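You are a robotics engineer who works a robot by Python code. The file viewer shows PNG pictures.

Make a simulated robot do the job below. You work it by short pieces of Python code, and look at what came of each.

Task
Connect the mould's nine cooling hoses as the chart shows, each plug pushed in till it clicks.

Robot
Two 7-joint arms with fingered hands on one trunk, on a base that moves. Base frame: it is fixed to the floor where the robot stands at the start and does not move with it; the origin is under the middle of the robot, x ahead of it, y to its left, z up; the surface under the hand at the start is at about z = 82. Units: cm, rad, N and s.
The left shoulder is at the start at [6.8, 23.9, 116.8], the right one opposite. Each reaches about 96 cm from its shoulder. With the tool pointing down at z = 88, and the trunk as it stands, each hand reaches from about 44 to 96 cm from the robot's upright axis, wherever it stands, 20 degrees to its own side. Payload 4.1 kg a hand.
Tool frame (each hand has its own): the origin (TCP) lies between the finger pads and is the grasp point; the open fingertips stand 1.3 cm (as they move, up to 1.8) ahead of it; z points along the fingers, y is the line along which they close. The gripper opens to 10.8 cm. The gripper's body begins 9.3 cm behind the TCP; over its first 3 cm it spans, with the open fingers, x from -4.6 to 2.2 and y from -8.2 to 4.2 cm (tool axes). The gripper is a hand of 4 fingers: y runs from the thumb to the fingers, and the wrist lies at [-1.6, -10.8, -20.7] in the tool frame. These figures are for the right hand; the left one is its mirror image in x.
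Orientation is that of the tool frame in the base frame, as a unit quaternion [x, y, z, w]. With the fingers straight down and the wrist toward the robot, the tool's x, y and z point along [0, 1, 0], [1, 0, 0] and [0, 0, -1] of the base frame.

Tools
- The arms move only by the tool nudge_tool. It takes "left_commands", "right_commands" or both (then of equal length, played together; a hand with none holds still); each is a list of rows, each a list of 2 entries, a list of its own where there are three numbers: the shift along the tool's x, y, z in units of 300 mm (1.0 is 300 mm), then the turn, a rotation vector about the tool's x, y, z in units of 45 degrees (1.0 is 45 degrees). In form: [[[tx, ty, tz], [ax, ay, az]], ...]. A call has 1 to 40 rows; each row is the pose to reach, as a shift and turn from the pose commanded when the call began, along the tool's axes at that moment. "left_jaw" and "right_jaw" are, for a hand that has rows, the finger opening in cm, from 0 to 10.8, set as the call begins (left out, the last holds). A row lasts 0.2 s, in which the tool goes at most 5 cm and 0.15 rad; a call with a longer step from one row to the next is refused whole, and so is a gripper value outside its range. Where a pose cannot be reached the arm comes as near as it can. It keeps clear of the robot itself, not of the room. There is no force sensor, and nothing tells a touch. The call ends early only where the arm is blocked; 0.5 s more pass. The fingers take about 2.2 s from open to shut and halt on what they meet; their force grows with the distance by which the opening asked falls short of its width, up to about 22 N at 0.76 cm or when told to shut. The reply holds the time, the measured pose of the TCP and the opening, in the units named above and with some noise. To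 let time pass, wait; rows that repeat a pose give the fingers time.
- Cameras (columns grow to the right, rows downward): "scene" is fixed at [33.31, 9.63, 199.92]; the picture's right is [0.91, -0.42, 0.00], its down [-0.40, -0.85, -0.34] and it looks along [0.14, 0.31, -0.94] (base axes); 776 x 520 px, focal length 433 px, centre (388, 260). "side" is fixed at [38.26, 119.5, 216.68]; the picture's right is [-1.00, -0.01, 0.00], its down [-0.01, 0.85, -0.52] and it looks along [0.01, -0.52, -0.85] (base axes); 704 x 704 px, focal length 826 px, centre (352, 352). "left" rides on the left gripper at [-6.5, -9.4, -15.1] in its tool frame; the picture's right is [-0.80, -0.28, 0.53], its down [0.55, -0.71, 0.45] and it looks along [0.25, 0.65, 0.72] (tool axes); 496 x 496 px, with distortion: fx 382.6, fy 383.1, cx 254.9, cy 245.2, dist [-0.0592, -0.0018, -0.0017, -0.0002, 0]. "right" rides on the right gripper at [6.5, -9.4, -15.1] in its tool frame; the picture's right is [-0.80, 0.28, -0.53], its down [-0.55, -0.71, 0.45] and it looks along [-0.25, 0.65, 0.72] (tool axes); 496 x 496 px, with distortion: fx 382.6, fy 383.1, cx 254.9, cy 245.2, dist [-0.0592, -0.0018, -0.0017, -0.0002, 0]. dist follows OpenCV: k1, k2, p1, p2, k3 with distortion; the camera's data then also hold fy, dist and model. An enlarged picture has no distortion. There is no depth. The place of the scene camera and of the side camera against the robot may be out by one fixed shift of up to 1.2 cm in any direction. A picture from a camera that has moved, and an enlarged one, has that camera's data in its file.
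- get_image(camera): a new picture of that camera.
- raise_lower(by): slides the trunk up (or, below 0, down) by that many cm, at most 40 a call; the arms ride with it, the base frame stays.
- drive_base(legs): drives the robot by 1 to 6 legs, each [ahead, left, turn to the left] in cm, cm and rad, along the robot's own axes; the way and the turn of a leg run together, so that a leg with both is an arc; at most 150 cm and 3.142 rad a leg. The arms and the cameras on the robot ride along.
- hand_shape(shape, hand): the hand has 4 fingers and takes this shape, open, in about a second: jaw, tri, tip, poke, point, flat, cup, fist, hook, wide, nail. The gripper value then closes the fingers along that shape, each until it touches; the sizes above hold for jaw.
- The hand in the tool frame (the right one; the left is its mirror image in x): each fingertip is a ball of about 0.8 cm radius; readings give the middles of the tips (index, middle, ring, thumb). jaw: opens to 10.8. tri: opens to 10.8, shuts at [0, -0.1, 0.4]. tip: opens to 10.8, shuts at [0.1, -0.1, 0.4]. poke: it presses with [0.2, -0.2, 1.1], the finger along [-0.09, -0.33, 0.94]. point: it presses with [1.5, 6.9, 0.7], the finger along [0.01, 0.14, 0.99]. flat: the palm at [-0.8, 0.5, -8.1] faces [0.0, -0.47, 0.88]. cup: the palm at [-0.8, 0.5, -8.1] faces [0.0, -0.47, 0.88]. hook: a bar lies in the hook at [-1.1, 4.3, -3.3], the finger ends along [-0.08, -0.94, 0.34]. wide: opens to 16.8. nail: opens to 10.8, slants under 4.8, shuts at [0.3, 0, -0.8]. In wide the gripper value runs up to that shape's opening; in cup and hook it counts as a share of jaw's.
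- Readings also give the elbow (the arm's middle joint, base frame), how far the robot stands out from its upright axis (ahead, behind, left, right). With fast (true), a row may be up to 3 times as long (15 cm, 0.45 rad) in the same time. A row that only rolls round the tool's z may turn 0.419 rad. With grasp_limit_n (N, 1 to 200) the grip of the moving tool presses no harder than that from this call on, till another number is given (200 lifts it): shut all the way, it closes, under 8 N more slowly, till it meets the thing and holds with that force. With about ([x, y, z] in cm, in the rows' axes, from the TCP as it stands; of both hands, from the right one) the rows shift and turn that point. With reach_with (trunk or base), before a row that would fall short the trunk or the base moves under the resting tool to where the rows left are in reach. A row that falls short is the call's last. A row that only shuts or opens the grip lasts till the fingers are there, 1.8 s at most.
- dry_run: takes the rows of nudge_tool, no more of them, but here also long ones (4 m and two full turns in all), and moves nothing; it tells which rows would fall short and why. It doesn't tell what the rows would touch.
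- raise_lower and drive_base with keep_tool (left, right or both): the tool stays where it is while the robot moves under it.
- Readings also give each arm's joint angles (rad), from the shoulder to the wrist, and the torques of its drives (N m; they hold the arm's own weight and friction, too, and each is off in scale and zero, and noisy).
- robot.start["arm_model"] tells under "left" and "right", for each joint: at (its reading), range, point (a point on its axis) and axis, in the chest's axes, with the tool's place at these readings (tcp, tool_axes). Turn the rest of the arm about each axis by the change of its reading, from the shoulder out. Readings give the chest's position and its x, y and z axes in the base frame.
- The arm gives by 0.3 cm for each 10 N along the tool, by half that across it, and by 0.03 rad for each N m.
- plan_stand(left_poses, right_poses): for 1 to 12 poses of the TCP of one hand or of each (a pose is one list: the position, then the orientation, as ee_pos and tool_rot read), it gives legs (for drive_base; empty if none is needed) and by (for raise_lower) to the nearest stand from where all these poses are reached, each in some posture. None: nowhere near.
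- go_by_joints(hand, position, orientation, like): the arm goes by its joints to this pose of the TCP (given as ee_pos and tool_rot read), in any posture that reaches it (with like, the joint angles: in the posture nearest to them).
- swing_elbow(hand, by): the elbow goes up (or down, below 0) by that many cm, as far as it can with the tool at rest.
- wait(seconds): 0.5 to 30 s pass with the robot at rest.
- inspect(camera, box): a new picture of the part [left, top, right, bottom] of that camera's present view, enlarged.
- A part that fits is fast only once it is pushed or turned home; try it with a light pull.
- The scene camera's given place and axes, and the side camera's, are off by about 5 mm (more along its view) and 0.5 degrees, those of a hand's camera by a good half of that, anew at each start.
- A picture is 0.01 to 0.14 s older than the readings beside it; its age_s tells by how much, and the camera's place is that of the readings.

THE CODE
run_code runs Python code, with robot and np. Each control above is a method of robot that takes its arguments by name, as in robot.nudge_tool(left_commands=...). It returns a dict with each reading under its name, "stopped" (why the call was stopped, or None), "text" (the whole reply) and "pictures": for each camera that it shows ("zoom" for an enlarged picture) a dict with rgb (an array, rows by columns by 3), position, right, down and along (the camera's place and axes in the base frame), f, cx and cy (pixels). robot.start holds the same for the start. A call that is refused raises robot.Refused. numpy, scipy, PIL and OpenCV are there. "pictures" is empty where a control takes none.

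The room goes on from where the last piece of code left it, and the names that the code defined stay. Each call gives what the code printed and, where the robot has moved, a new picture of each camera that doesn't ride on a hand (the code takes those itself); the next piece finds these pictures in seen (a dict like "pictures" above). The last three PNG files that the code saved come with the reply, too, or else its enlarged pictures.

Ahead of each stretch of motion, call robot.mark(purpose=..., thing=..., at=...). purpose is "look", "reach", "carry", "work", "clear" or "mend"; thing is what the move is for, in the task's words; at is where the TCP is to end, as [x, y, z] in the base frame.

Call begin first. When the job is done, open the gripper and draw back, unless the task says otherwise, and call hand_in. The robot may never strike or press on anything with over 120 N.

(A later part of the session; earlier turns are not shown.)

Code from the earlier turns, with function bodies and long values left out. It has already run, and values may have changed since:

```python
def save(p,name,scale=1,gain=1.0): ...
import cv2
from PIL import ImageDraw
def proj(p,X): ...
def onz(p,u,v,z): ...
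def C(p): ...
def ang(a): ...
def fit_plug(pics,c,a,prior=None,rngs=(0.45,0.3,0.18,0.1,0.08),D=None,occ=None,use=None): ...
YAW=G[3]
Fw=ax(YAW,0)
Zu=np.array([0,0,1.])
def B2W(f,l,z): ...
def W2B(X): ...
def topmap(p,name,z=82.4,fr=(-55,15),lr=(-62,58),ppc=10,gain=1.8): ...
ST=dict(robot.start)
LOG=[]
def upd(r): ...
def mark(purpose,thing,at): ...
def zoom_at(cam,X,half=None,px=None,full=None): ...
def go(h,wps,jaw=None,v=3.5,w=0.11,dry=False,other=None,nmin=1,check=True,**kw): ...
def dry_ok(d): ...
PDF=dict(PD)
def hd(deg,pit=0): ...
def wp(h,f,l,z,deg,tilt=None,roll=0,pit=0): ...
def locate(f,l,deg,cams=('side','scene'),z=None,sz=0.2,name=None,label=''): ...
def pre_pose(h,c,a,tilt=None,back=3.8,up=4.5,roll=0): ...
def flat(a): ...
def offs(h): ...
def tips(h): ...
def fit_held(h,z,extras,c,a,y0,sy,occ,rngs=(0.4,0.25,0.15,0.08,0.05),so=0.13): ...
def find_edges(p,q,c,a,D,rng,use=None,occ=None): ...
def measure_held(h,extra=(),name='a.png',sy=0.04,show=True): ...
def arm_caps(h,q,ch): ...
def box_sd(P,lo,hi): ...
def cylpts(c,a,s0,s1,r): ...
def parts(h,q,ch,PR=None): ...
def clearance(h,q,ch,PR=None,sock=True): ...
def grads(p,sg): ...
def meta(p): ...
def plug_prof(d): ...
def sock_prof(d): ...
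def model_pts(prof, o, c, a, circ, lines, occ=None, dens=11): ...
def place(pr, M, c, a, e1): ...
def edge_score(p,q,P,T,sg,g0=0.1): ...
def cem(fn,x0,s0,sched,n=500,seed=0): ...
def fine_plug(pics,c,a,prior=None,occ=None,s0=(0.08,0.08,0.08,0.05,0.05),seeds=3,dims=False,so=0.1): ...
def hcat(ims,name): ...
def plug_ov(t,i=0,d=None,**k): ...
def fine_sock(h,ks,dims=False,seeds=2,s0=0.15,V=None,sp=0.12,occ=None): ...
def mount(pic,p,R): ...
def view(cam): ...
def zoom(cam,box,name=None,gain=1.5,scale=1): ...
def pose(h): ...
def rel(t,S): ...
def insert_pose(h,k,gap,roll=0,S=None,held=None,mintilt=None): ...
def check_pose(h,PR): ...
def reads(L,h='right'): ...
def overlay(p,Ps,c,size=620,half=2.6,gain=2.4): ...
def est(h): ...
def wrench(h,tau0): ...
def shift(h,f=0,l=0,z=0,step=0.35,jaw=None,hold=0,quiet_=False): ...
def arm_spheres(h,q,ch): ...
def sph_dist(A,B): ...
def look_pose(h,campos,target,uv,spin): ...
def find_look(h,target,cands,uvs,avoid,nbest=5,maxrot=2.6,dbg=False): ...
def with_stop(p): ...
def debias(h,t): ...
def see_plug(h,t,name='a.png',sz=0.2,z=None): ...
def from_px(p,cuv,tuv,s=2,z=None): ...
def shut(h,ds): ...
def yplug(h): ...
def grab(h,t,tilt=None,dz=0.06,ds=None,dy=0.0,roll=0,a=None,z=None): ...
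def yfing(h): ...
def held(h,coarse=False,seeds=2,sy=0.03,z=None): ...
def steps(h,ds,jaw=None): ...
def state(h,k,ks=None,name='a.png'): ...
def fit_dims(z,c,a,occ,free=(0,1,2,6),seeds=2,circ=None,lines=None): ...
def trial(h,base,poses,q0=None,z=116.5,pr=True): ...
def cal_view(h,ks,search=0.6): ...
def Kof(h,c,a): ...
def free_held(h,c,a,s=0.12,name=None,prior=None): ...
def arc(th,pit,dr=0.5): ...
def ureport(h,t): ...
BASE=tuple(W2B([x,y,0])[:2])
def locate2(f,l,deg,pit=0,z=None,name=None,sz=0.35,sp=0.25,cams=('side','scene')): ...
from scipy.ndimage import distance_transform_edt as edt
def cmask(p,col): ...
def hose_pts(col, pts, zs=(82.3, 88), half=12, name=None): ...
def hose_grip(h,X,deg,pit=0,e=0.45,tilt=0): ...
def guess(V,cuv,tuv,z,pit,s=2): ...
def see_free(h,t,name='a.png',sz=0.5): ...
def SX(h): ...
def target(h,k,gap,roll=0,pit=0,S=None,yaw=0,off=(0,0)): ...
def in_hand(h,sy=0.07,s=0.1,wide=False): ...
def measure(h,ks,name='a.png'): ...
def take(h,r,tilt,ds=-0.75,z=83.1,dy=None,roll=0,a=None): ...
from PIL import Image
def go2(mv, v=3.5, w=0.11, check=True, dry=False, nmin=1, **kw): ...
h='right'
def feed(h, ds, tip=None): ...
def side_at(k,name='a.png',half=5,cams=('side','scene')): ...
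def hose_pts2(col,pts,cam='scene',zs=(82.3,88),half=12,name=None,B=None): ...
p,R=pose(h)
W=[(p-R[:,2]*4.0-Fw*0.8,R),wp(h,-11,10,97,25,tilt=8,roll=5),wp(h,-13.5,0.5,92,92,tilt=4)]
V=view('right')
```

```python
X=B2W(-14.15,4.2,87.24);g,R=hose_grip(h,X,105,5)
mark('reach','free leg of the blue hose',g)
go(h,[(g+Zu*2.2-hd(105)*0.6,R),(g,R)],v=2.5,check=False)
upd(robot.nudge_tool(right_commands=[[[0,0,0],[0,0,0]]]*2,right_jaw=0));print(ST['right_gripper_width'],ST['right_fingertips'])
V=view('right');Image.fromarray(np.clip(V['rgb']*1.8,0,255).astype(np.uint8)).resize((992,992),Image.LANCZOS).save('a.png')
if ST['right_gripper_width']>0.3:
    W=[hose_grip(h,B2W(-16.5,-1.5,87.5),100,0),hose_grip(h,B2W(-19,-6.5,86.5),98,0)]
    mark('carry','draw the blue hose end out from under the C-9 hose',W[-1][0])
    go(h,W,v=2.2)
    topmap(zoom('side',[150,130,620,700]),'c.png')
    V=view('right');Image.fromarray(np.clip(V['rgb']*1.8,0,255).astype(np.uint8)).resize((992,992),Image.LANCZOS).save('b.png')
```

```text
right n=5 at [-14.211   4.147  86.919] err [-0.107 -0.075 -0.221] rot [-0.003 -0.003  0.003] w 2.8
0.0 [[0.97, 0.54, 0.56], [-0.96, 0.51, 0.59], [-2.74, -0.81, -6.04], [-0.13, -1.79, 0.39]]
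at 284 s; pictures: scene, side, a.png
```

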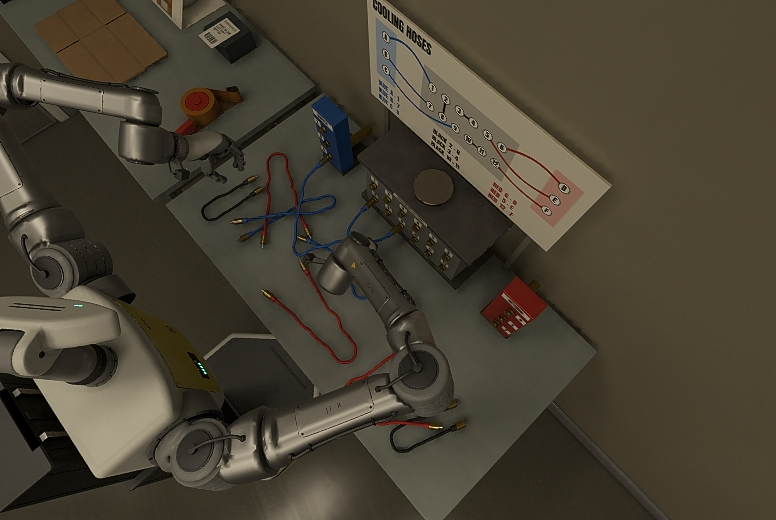

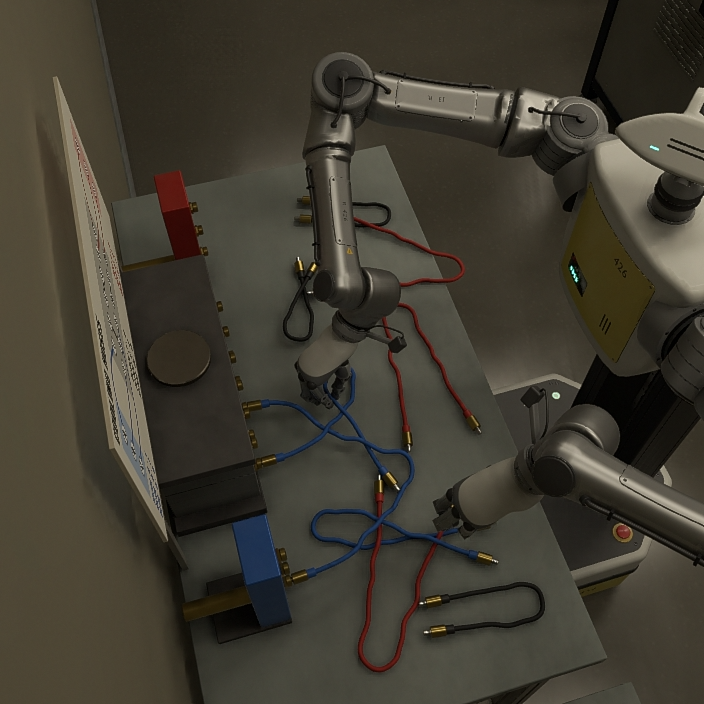

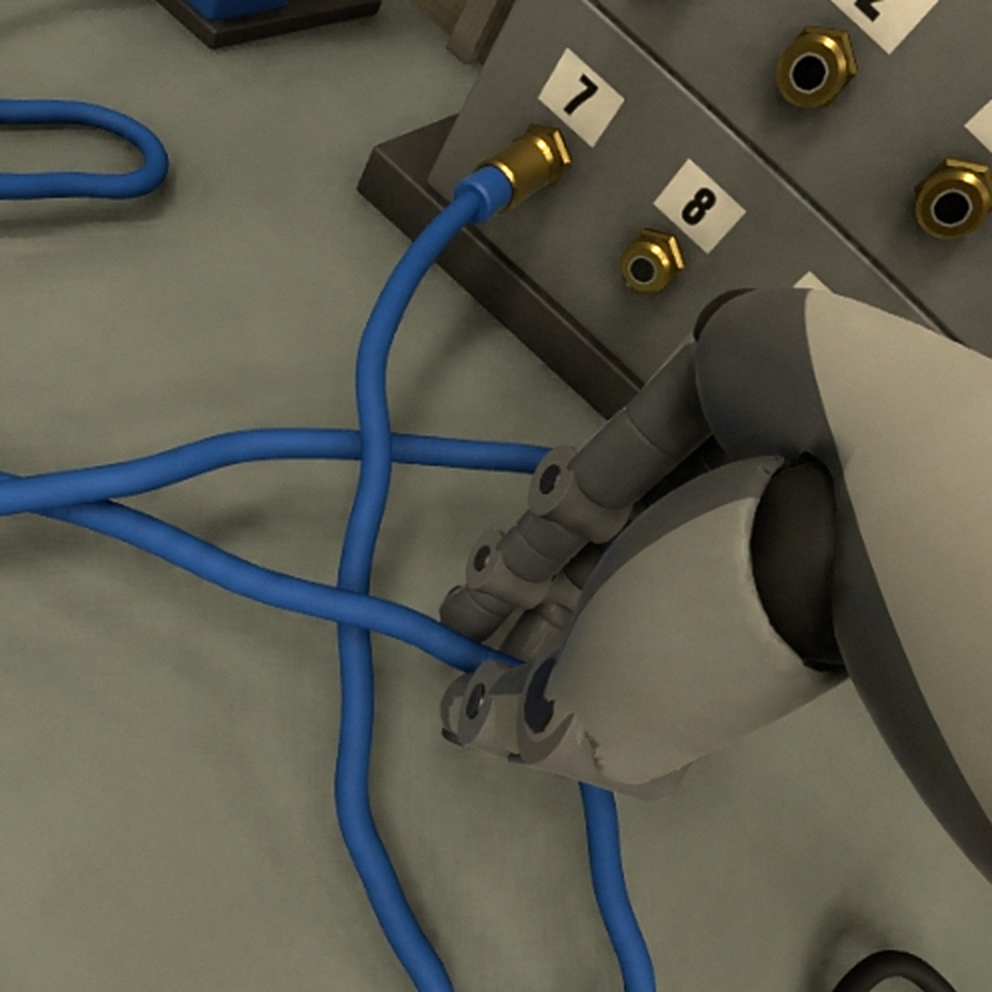

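```python
z=zoom_at(h,pose(h)[0],half=4);z2=zoom_at('side',pose(h)[0],half=5)
hcat([Image.fromarray(np.clip(x['rgb']*1.9,0,255).astype(np.uint8)).resize((700,700)) for x in (z,z2)],'a.png')
for L in LOG:
    for hh in('left','right'):
        w=L.get(hh+'_gripper_width')
        if w is not None and w<0.7 and hh+'_fingertips' in L: print(round(L['time_s']),hh,w,L[hh+'_fingertips'][0],L[hh+'_fingertips'][1],L[hh+'_fingertips'][3])
```

```text
28 right 0.0 [0.12, 0.19, 0.38] [-0.92, -0.38, -5.38] [0.15, -0.88, 0.45]
81 right 0.69 [0.96, 1.0, 0.41] [-0.78, 0.94, 0.47] [0.0, -1.38, 0.22]
84 right 0.21 [0.95, 0.75, 0.51] [-0.6, 0.87, 0.48] [-0.01, -1.49, 0.38]
85 right 0.01 [1.01, 0.26, 0.44] [-0.98, -0.48, -0.02] [0.26, -0.31, 0.14]
139 left 0.02 [-1.01, 0.88, 0.54] [1.03, -0.69, -0.16] [-0.34, 0.14, 0.18]
198 left 0.0 [-1.1, 0.47, 0.52] [1.16, -0.78, -0.31] [-0.3, 0.17, 0.13]
201 left 0.0 [-1.16, 0.61, 0.51] [1.16, -0.78, -0.31] [-0.3, 0.17, 0.13]
206 left 0.0 [-1.16, 0.61, 0.51] [1.03, -0.88, -0.29] [-0.3, 0.17, 0.13]
209 left 0.0 [-1.16, 0.61, 0.51] [1.03, -0.88, -0.29] [-0.3, 0.17, 0.13]
213 left 0.0 [-1.16, 0.61, 0.51] [1.03, -0.88, -0.29] [-0.37, 0.17, 0.11]
215 left 0.0 [-1.16, 0.61, 0.51] [1.03, -0.88, -0.29] [-0.37, 0.17, 0.11]
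215 right 0.02 [0.83, 0.43, 0.46] [-1.05, 0.68, 0.6] [0.03, -1.24, 0.42]
217 left 0.0 [-1.16, 0.61, 0.51] [1.03, -0.88, -0.29] [-0.37, 0.17, 0.11]
217 right 0.02 [1.13, 0.4, 0.44] [-0.56, 0.82, 0.5] [0.08, -0.92, 0.31]
220 left 0.0 [-1.16, 0.61, 0.51] [1.03, -0.88, -0.29] [-0.37, 0.17, 0.11]
220 right 0.02 [1.13, 0.4, 0.44] [-0.56, 0.82, 0.5] [0.08, -0.92, 0.31]
222 left 0.0 [-1.16, 0.61, 0.51] [1.03, -0.88, -0.29] [-0.37, 0.17, 0.11]
225 left 0.0 [-1.16, 0.61, 0.51] [1.03, -0.88, -0.29] [-0.37, 0.17, 0.11]
226 left 0.0 [-1.16, 0.61, 0.51] [1.03, -0.88, -0.29] [-0.37, 0.17, 0.11]
226 right 0.0 [1.0, 0.4, 0.56] [-1.09, 0.61, 0.55] [0.03, -1.39, 0.37]
232 left 0.0 [-1.16, 0.61, 0.51] [1.03, -0.88, -0.29] [-0.37, 0.17, 0.11]
232 right 0.0 [1.43, 0.36, 0.49] [-1.06, 0.61, 0.63] [-0.05, -1.45, 0.52]
234 left 0.0 [-1.16, 0.61, 0.51] [1.03, -0.88, -0.29] [-0.37, 0.17, 0.11]
234 right 0.0 [1.43, 0.36, 0.49] [-1.03, 0.54, 0.59] [-0.05, -1.45, 0.52]
236 left 0.0 [-1.16, 0.61, 0.51] [1.03, -0.88, -0.29] [-0.37, 0.17, 0.11]
238 left 0.0 [-1.16, 0.61, 0.51] [1.03, -0.88, -0.29] [-0.37, 0.17, 0.11]
242 left 0.0 [-1.16, 0.61, 0.51] [1.03, -0.88, -0.29] [-0.37, 0.17, 0.11]
283 right 0.0 [0.97, 0.54, 0.56] [-0.96, 0.51, 0.59] [-0.13, -1.79, 0.39]
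at 284 s; pictures: a.png
```

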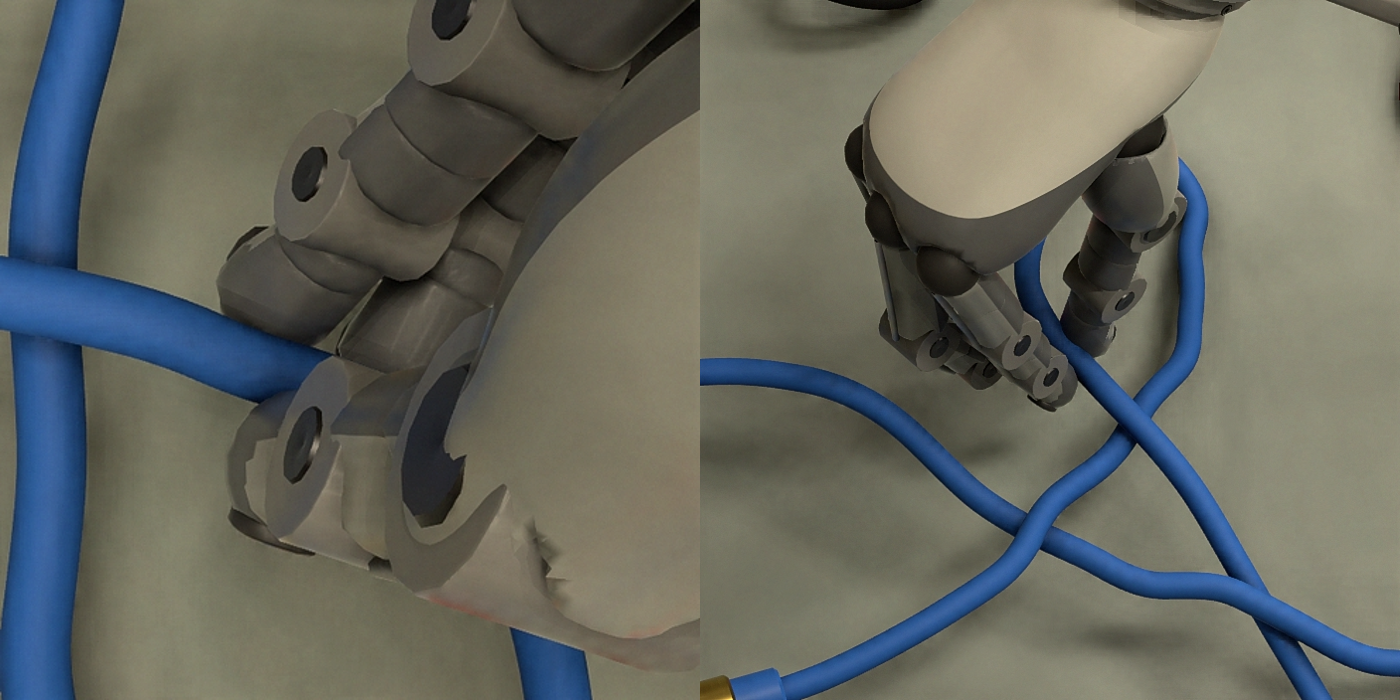

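```python
def show(h,name='b.png',gain=1.8):
    V=view(h);Image.fromarray(np.clip(V['rgb']*gain,0,255).astype(np.uint8)).resize((992,992),Image.LANCZOS).save(name);return V
def tmap(name='c.png'): topmap(zoom('side',[150,130,620,700]),name)
W=[hose_grip(h,B2W(-16.5,-1.5,87.5),100,0),hose_grip(h,B2W(-19,-6.5,86.5),98,0)]
mark('carry','draw the blue hose end out from under the C-9 hose',W[-1][0])
go(h,W,v=2.2);tmap();V=show(h)
```

```text
right n=8 at [-18.727  -6.354  86.511] err [0.223 0.139 0.111] rot [0.008 0.004 0.001] w 0.0
at 286 s; pictures: scene, side, c.png, b.png
```

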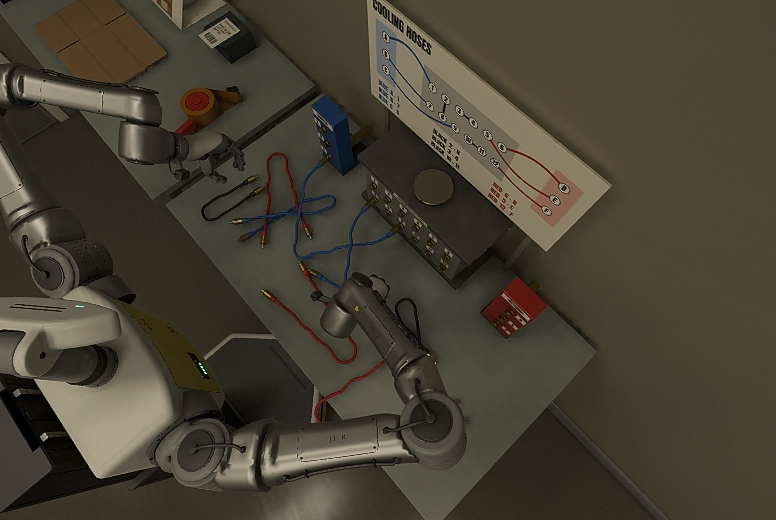

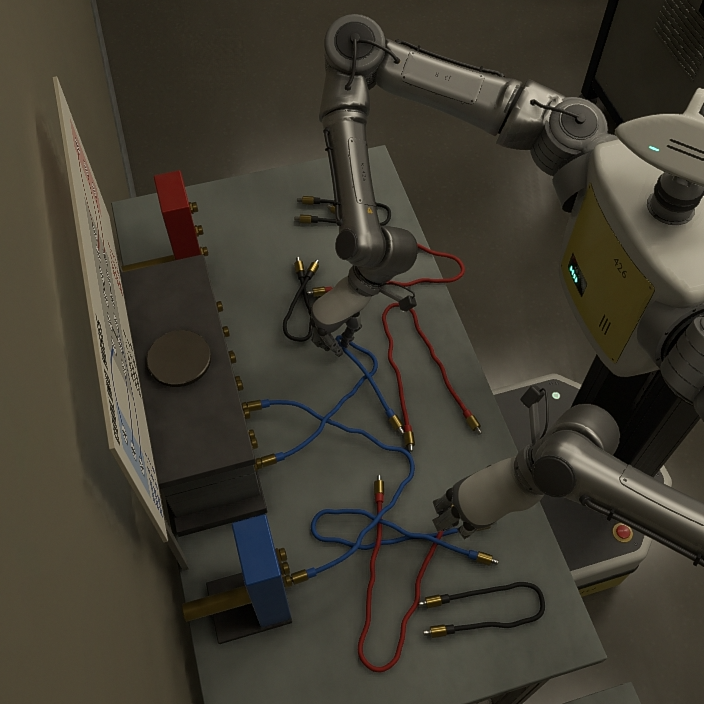

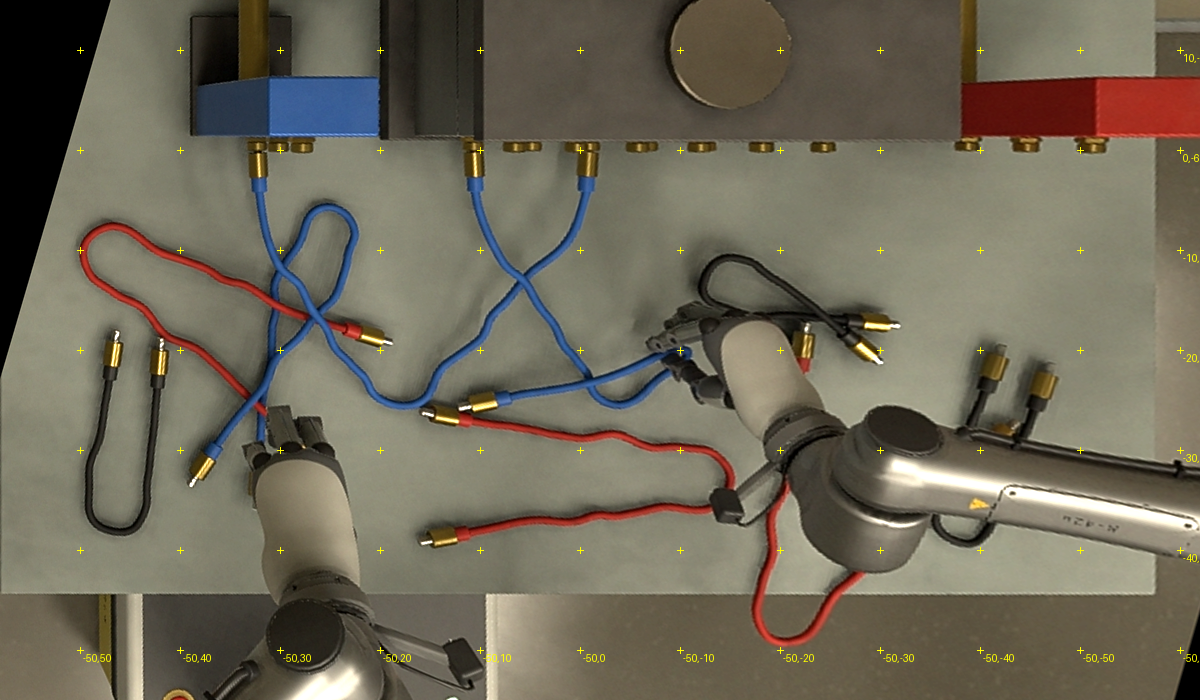

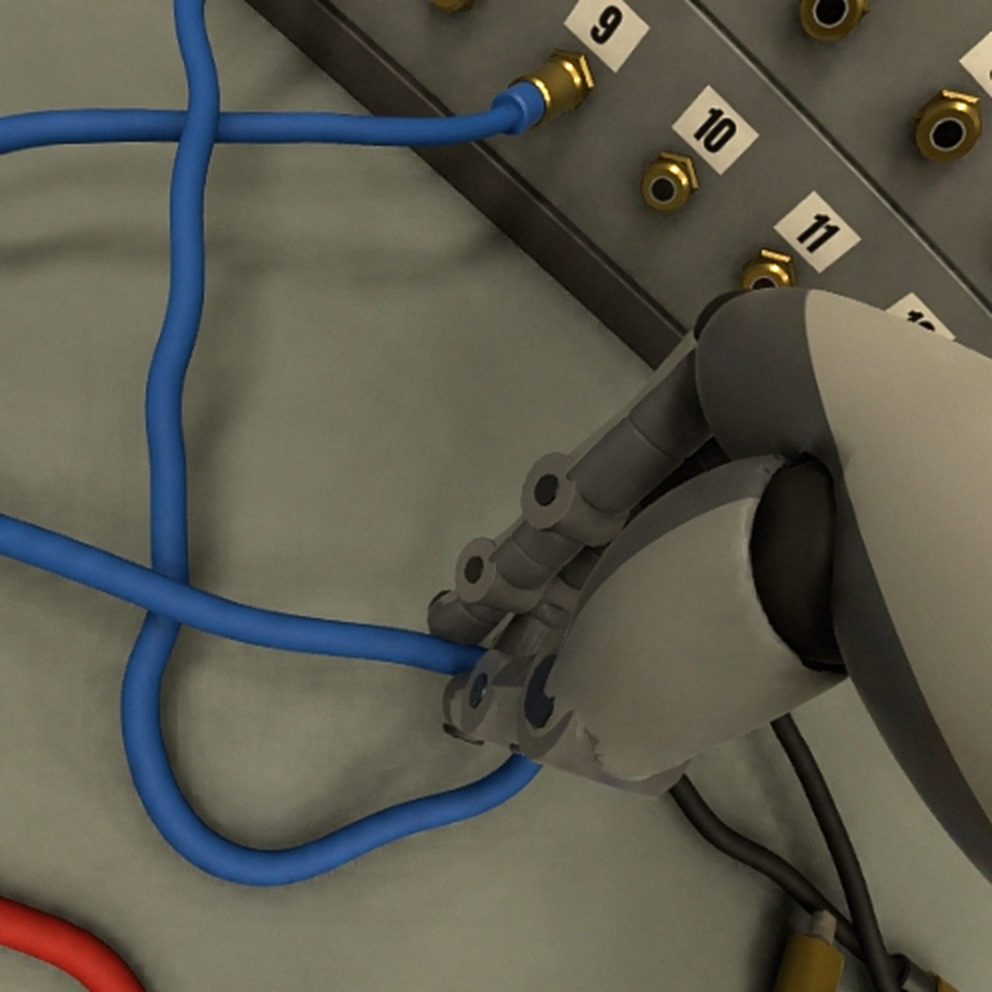

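```python
W=[hose_grip(h,B2W(-19.5,-3.5,95),92,0),hose_grip(h,B2W(-21.5,6,102.5),55,0),hose_grip(h,B2W(-23,17.5,101),15,0)]
L=[wp('left',-23,51,104,-75,tilt=8)]
trial(h,BASE,W);trial('left',BASE,L)
mark('carry','free end of the blue hose toward socket B',W[-1][0])
go2({h:(W,None,0),'left':(L,None,0)},v=2.8,w=0.10);tmap();V=show(h)
```

```text
[-19.5  -3.5  94.9] err 0.000 mg 0.34 worst 0.000 0.33 [ 1.7  1.  -1.6  2.2 -2.1  1.3 -1.5] elbow [-31. -36. 129.] 
  [-21.5   6.  102.4] err 0.000 mg 0.52 worst 0.000 0.35 [ 2.1  0.6 -1.8  1.9 -1.6  1.5 -0.9] elbow [-30. -18. 140.] 
  [-23.   17.5 100.9] err 0.000 mg 0.38 worst 0.000 0.38 [ 2.2  0.2 -1.9  1.4 -1.1  1.6 -0.5] elbow [-32.  -1. 138.] 
  [-23.  51. 104.] err 0.000 mg 0.43 worst 0.000 0.19 [ 1.5  2.  -1.5  2.1 -1.6  0.9 -2.3] elbow [-64.  67. 130.] 
right n=19 at [-22.953  17.491 100.699] err [ 0.034  0.039 -0.201] rot [-0.006  0.003 -0.006] w 0.0
left n=19 at [-23.08   50.827 103.881] err [-0.08  -0.173 -0.119] rot [ 0.002  0.004 -0.002] w 3.38
at 291 s; pictures: scene, side, c.png, b.png
```

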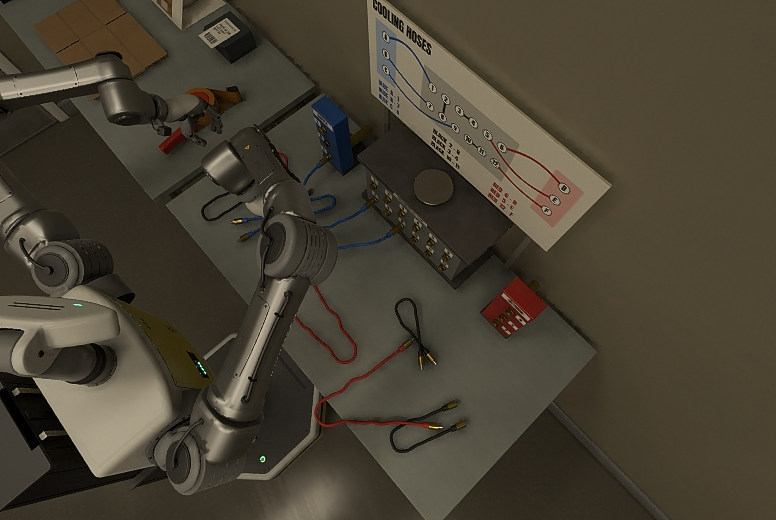

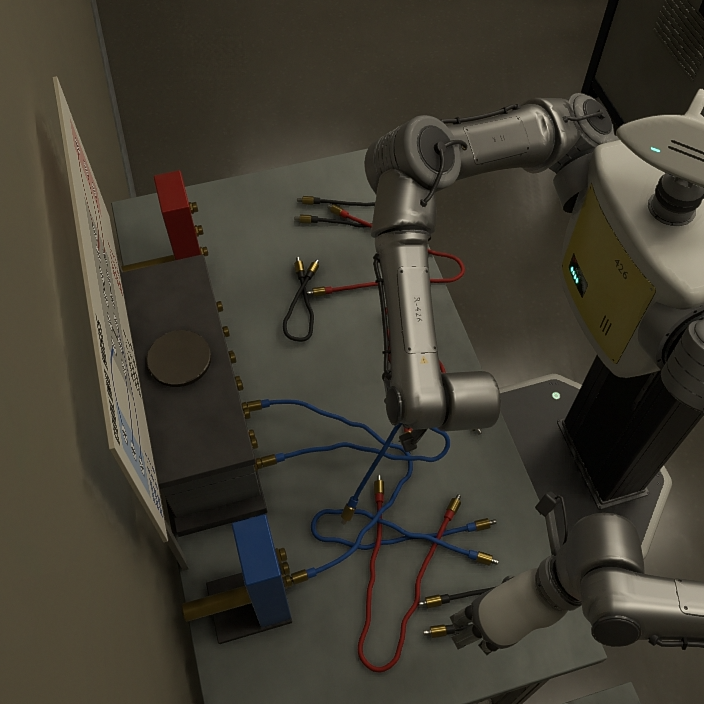

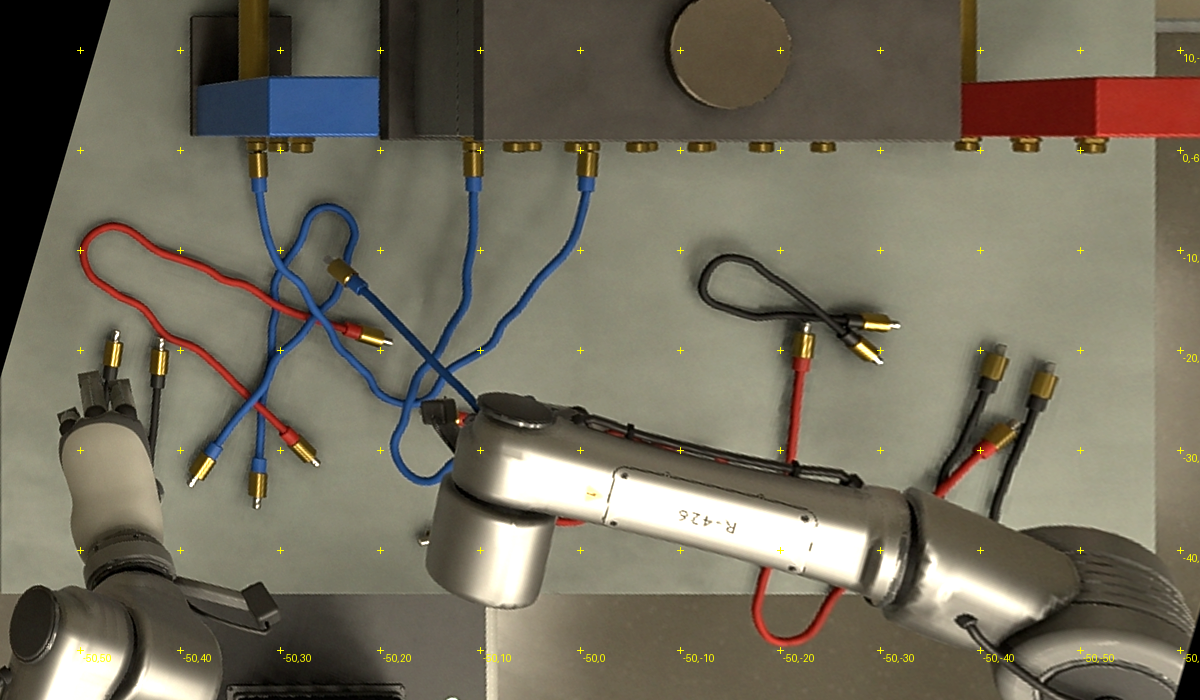

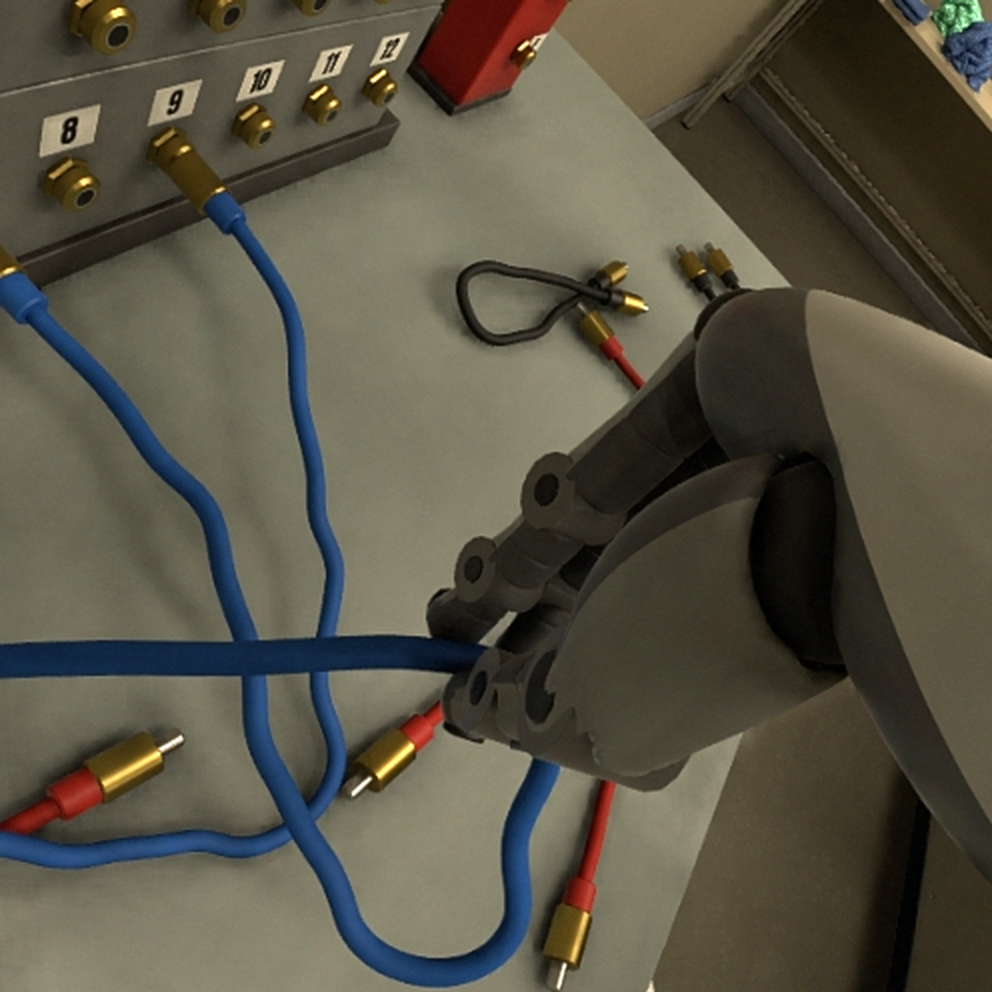

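```python
VL=show('left','a.png')
z=zoom_at('side',B2W(-12,24,82.4),half=6);save(z,'b.png',gain=2)
print(ST['right_fingertips'])
```

```text
[[1.24, 0.07, 0.42], [-0.8, 0.53, 0.63], [-2.72, -0.32, -7.15], [-0.09, -1.48, 0.43]]
at 291 s; pictures: a.png, b.png
```

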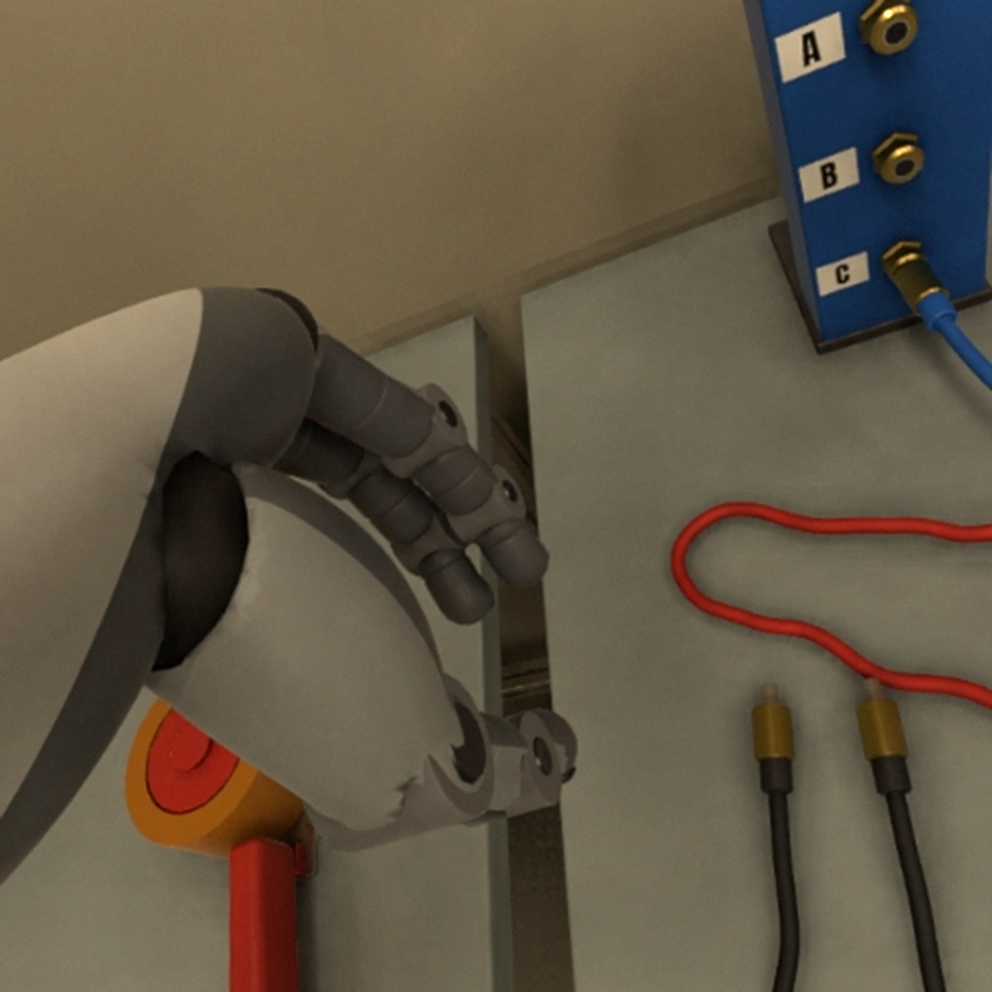

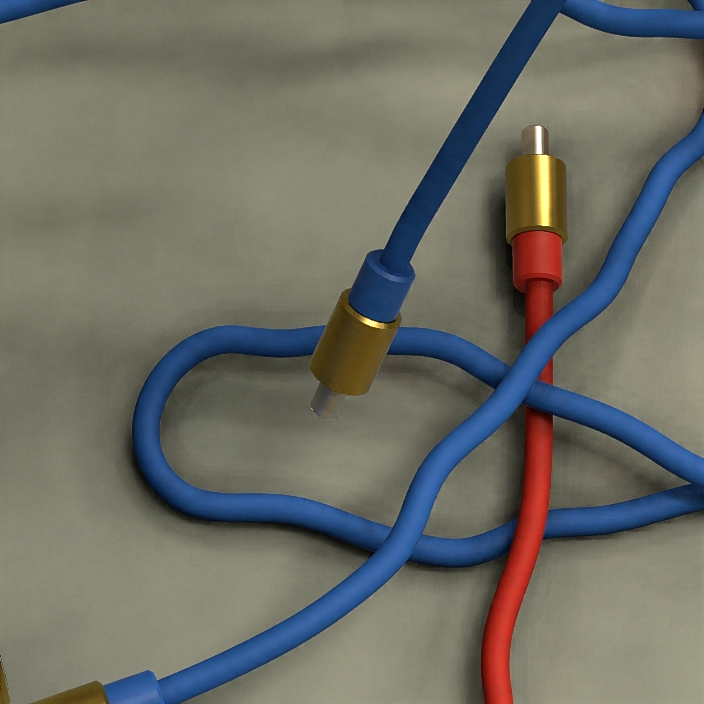

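```python
o=hose_pts2('blue',[(-24,11.8),(-22,13.7),(-20.5,15.2),(-19,16.6)],cam='right',zs=(90,103),B=view('right'))
qs=C(z);G=pose(h)[0]
for zz in (88,90,92,94):
    c=onz(qs,355,345,zz);print(zz,W2B(c),np.linalg.norm(c-G).round(1))
c=onz(qs,355,345,91);best=None
for hd_ in (25,40):
  for pt in(-35,-55):
    t=fit_plug([z],c,hd(hd_,pt),prior=lambda c_,a_:np.array([(c_[2]-91)/1.0]),rngs=(0.7,0.45,0.3,0.18,0.1),D=PDF);print(W2B(t['c']),np.degrees(ang(t['a'])[0]-YAW),np.degrees(ang(t['a'])[1]))
```

```text
[[-20.66, 19.72, 99.96]]
  [[-19.47, 20.42, 98.24]]
  [[-19.6, 18.18, 90.08], [-18.32, 21.43, 97.68]]
  [[-16.7, 22.91, 97.4]]
88 [-11.609  25.85   88.   ] 19.0
90 [-11.399  26.573  90.   ] 18.2
92 [-11.19   27.296  92.   ] 17.6
94 [-10.98   28.018  94.   ] 17.3
[-11.244  27.15   91.9  ] 38.38901780981532 -49.19798966256802
[-11.246  27.144  91.882] 38.43821781541674 -49.13203988976487
[-11.246  27.143  91.879] 38.43492168727631 -49.13630781992913
[-11.247  27.142  91.875] 38.419009231582216 -49.19652225963599
at 291 s; pictures: 730_zoom.png
```

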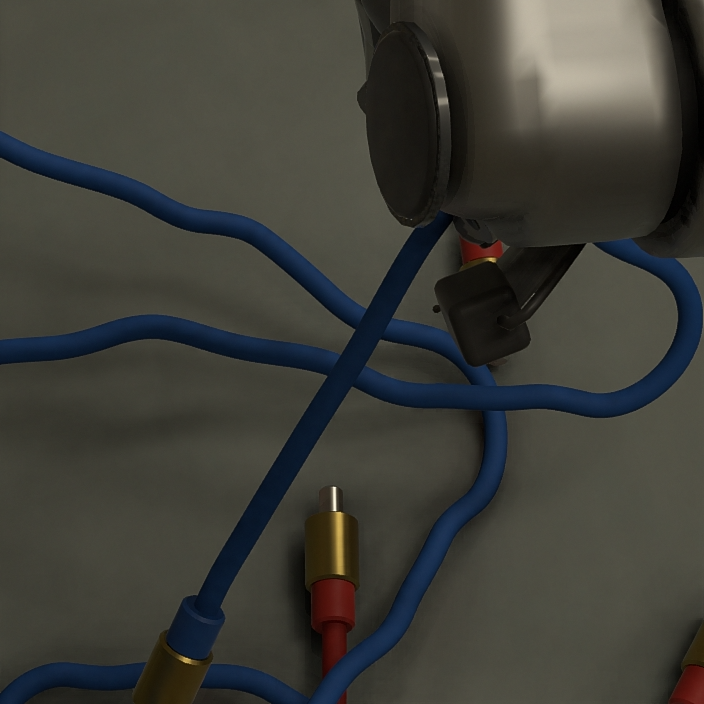

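```python
W=[hose_grip(h,B2W(-28,17.4,96.5),-9,0),hose_grip(h,B2W(-28.8,17.4,92.5),-12,0),hose_grip(h,B2W(-29.6,17.2,88.3),-12,-5)]
trial(h,BASE,W)
mark('carry','lay the free blue plug down near socket B',W[-1][0])
go(h,W,v=1.8,w=0.08);tmap();V=show(h)
z=zoom_at('side',B2W(-15,21,82.4),half=6);save(z,'a.png',gain=2)
```

```text
[-28.   17.4  96.4] err 0.000 mg 0.38 worst 0.000 0.30 [ 2.1  0.1 -1.9  1.4 -0.9  1.6 -0.1] elbow [-31.  -0. 134.] 
  [-28.8  17.4  92.4] err 0.000 mg 0.41 worst 0.000 0.39 [ 2.   0.1 -1.9  1.4 -0.9  1.6  0. ] elbow [-29.  -0. 131.] 
  [-29.6  17.2  88.2] err 0.000 mg 0.42 worst 0.000 0.41 [ 1.9  0.  -1.9  1.3 -1.   1.6 -0. ] elbow [-28.  -1. 127.] 
right n=12 at [-29.637  16.977  88.248] err [-0.018 -0.176  0.048] rot [ 0.007 -0.003  0.001] w 0.0
at 294 s; pictures: scene, side, c.png, b.png, a.png
```

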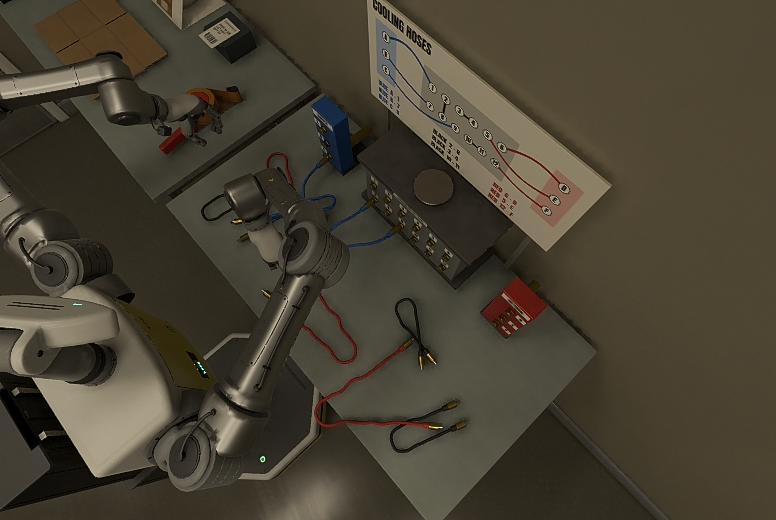

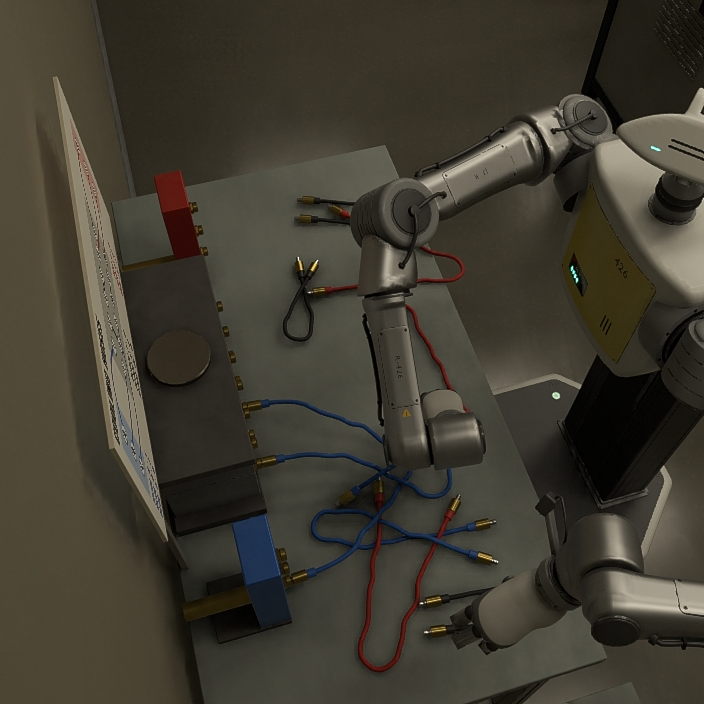

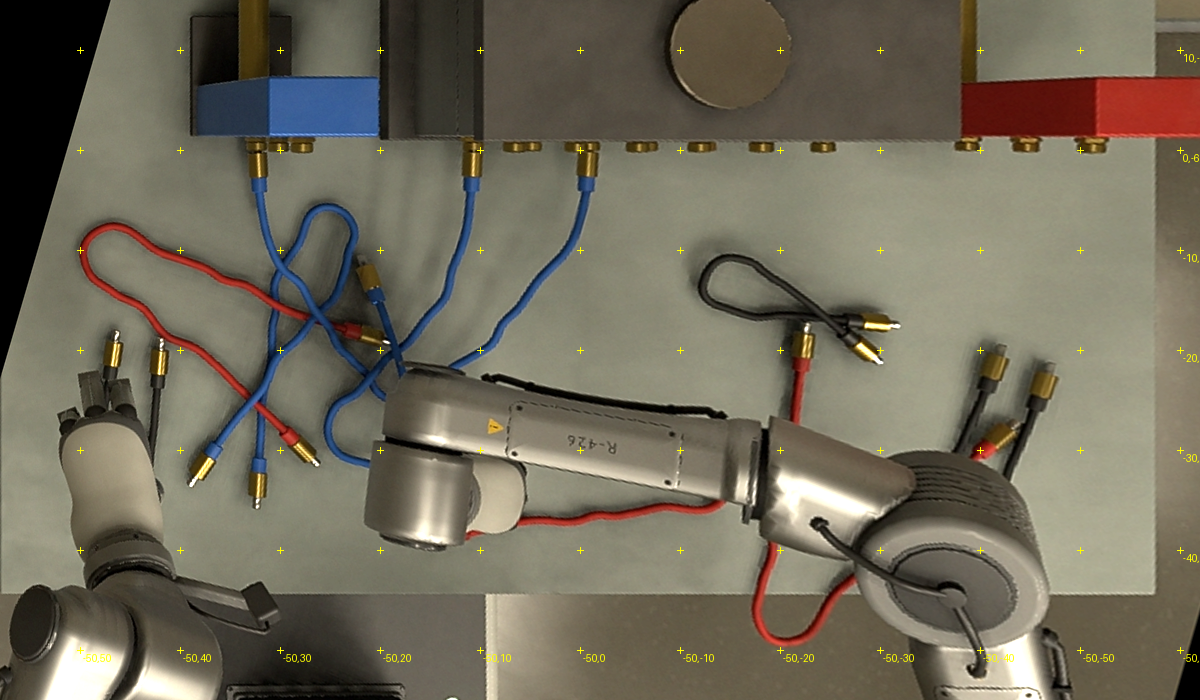

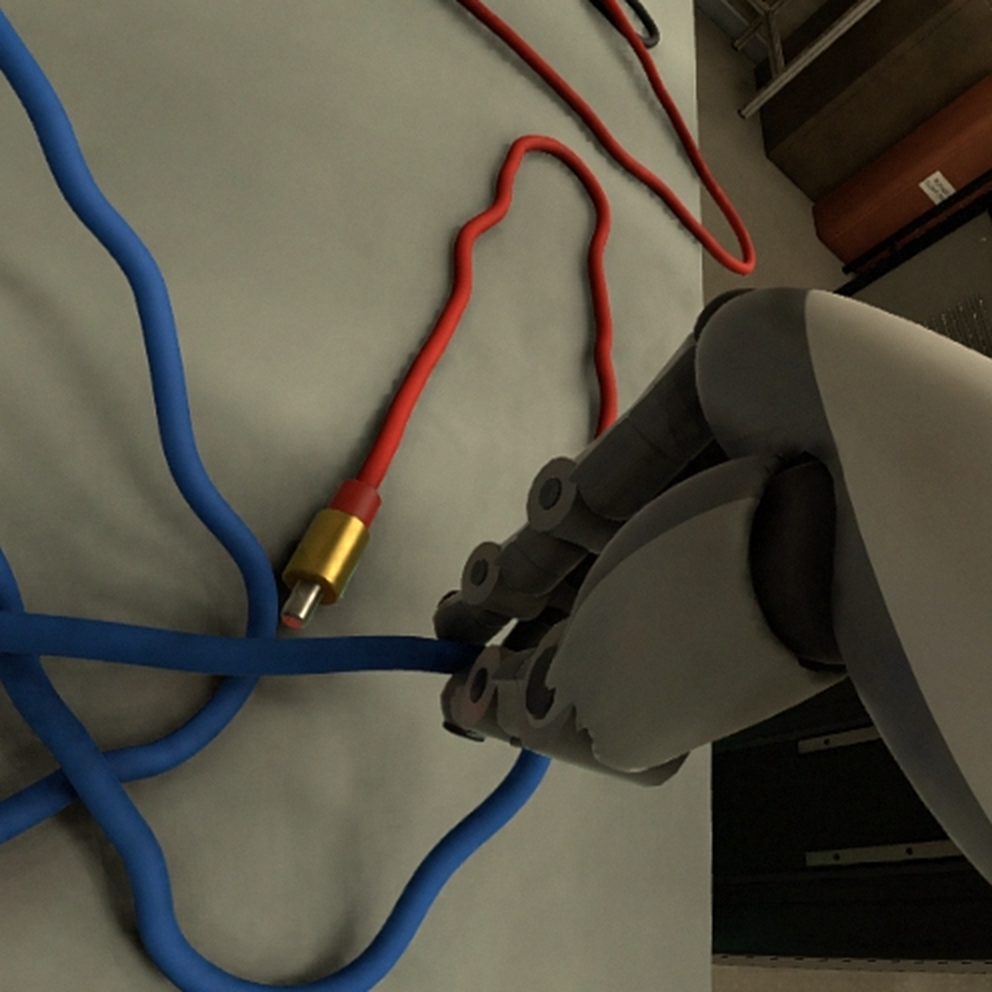

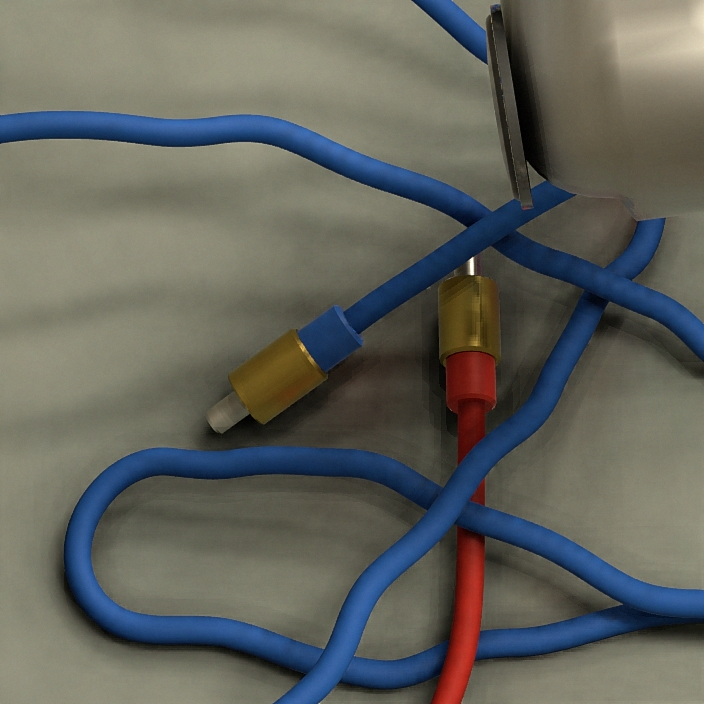

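```python
W=[hose_grip(h,B2W(-29.7,16.4,92.8),-14,0),hose_grip(h,B2W(-30,15.6,92.3),-16,0),hose_grip(h,B2W(-30.6,15.4,87.0),-16,-5)]
mark('carry','lay the free blue plug down near socket B',W[-1][0])
go(h,W,v=1.8,w=0.08)
z=zoom_at('side',B2W(-15,21,82.4),half=6);save(z,'a.png',gain=2)
```

```text
right n=9 at [-30.556  15.308  86.887] err [ 0.066 -0.046 -0.014] rot [-0.008  0.    -0.001] w 0.0
at 297 s; pictures: scene, side, a.png
```

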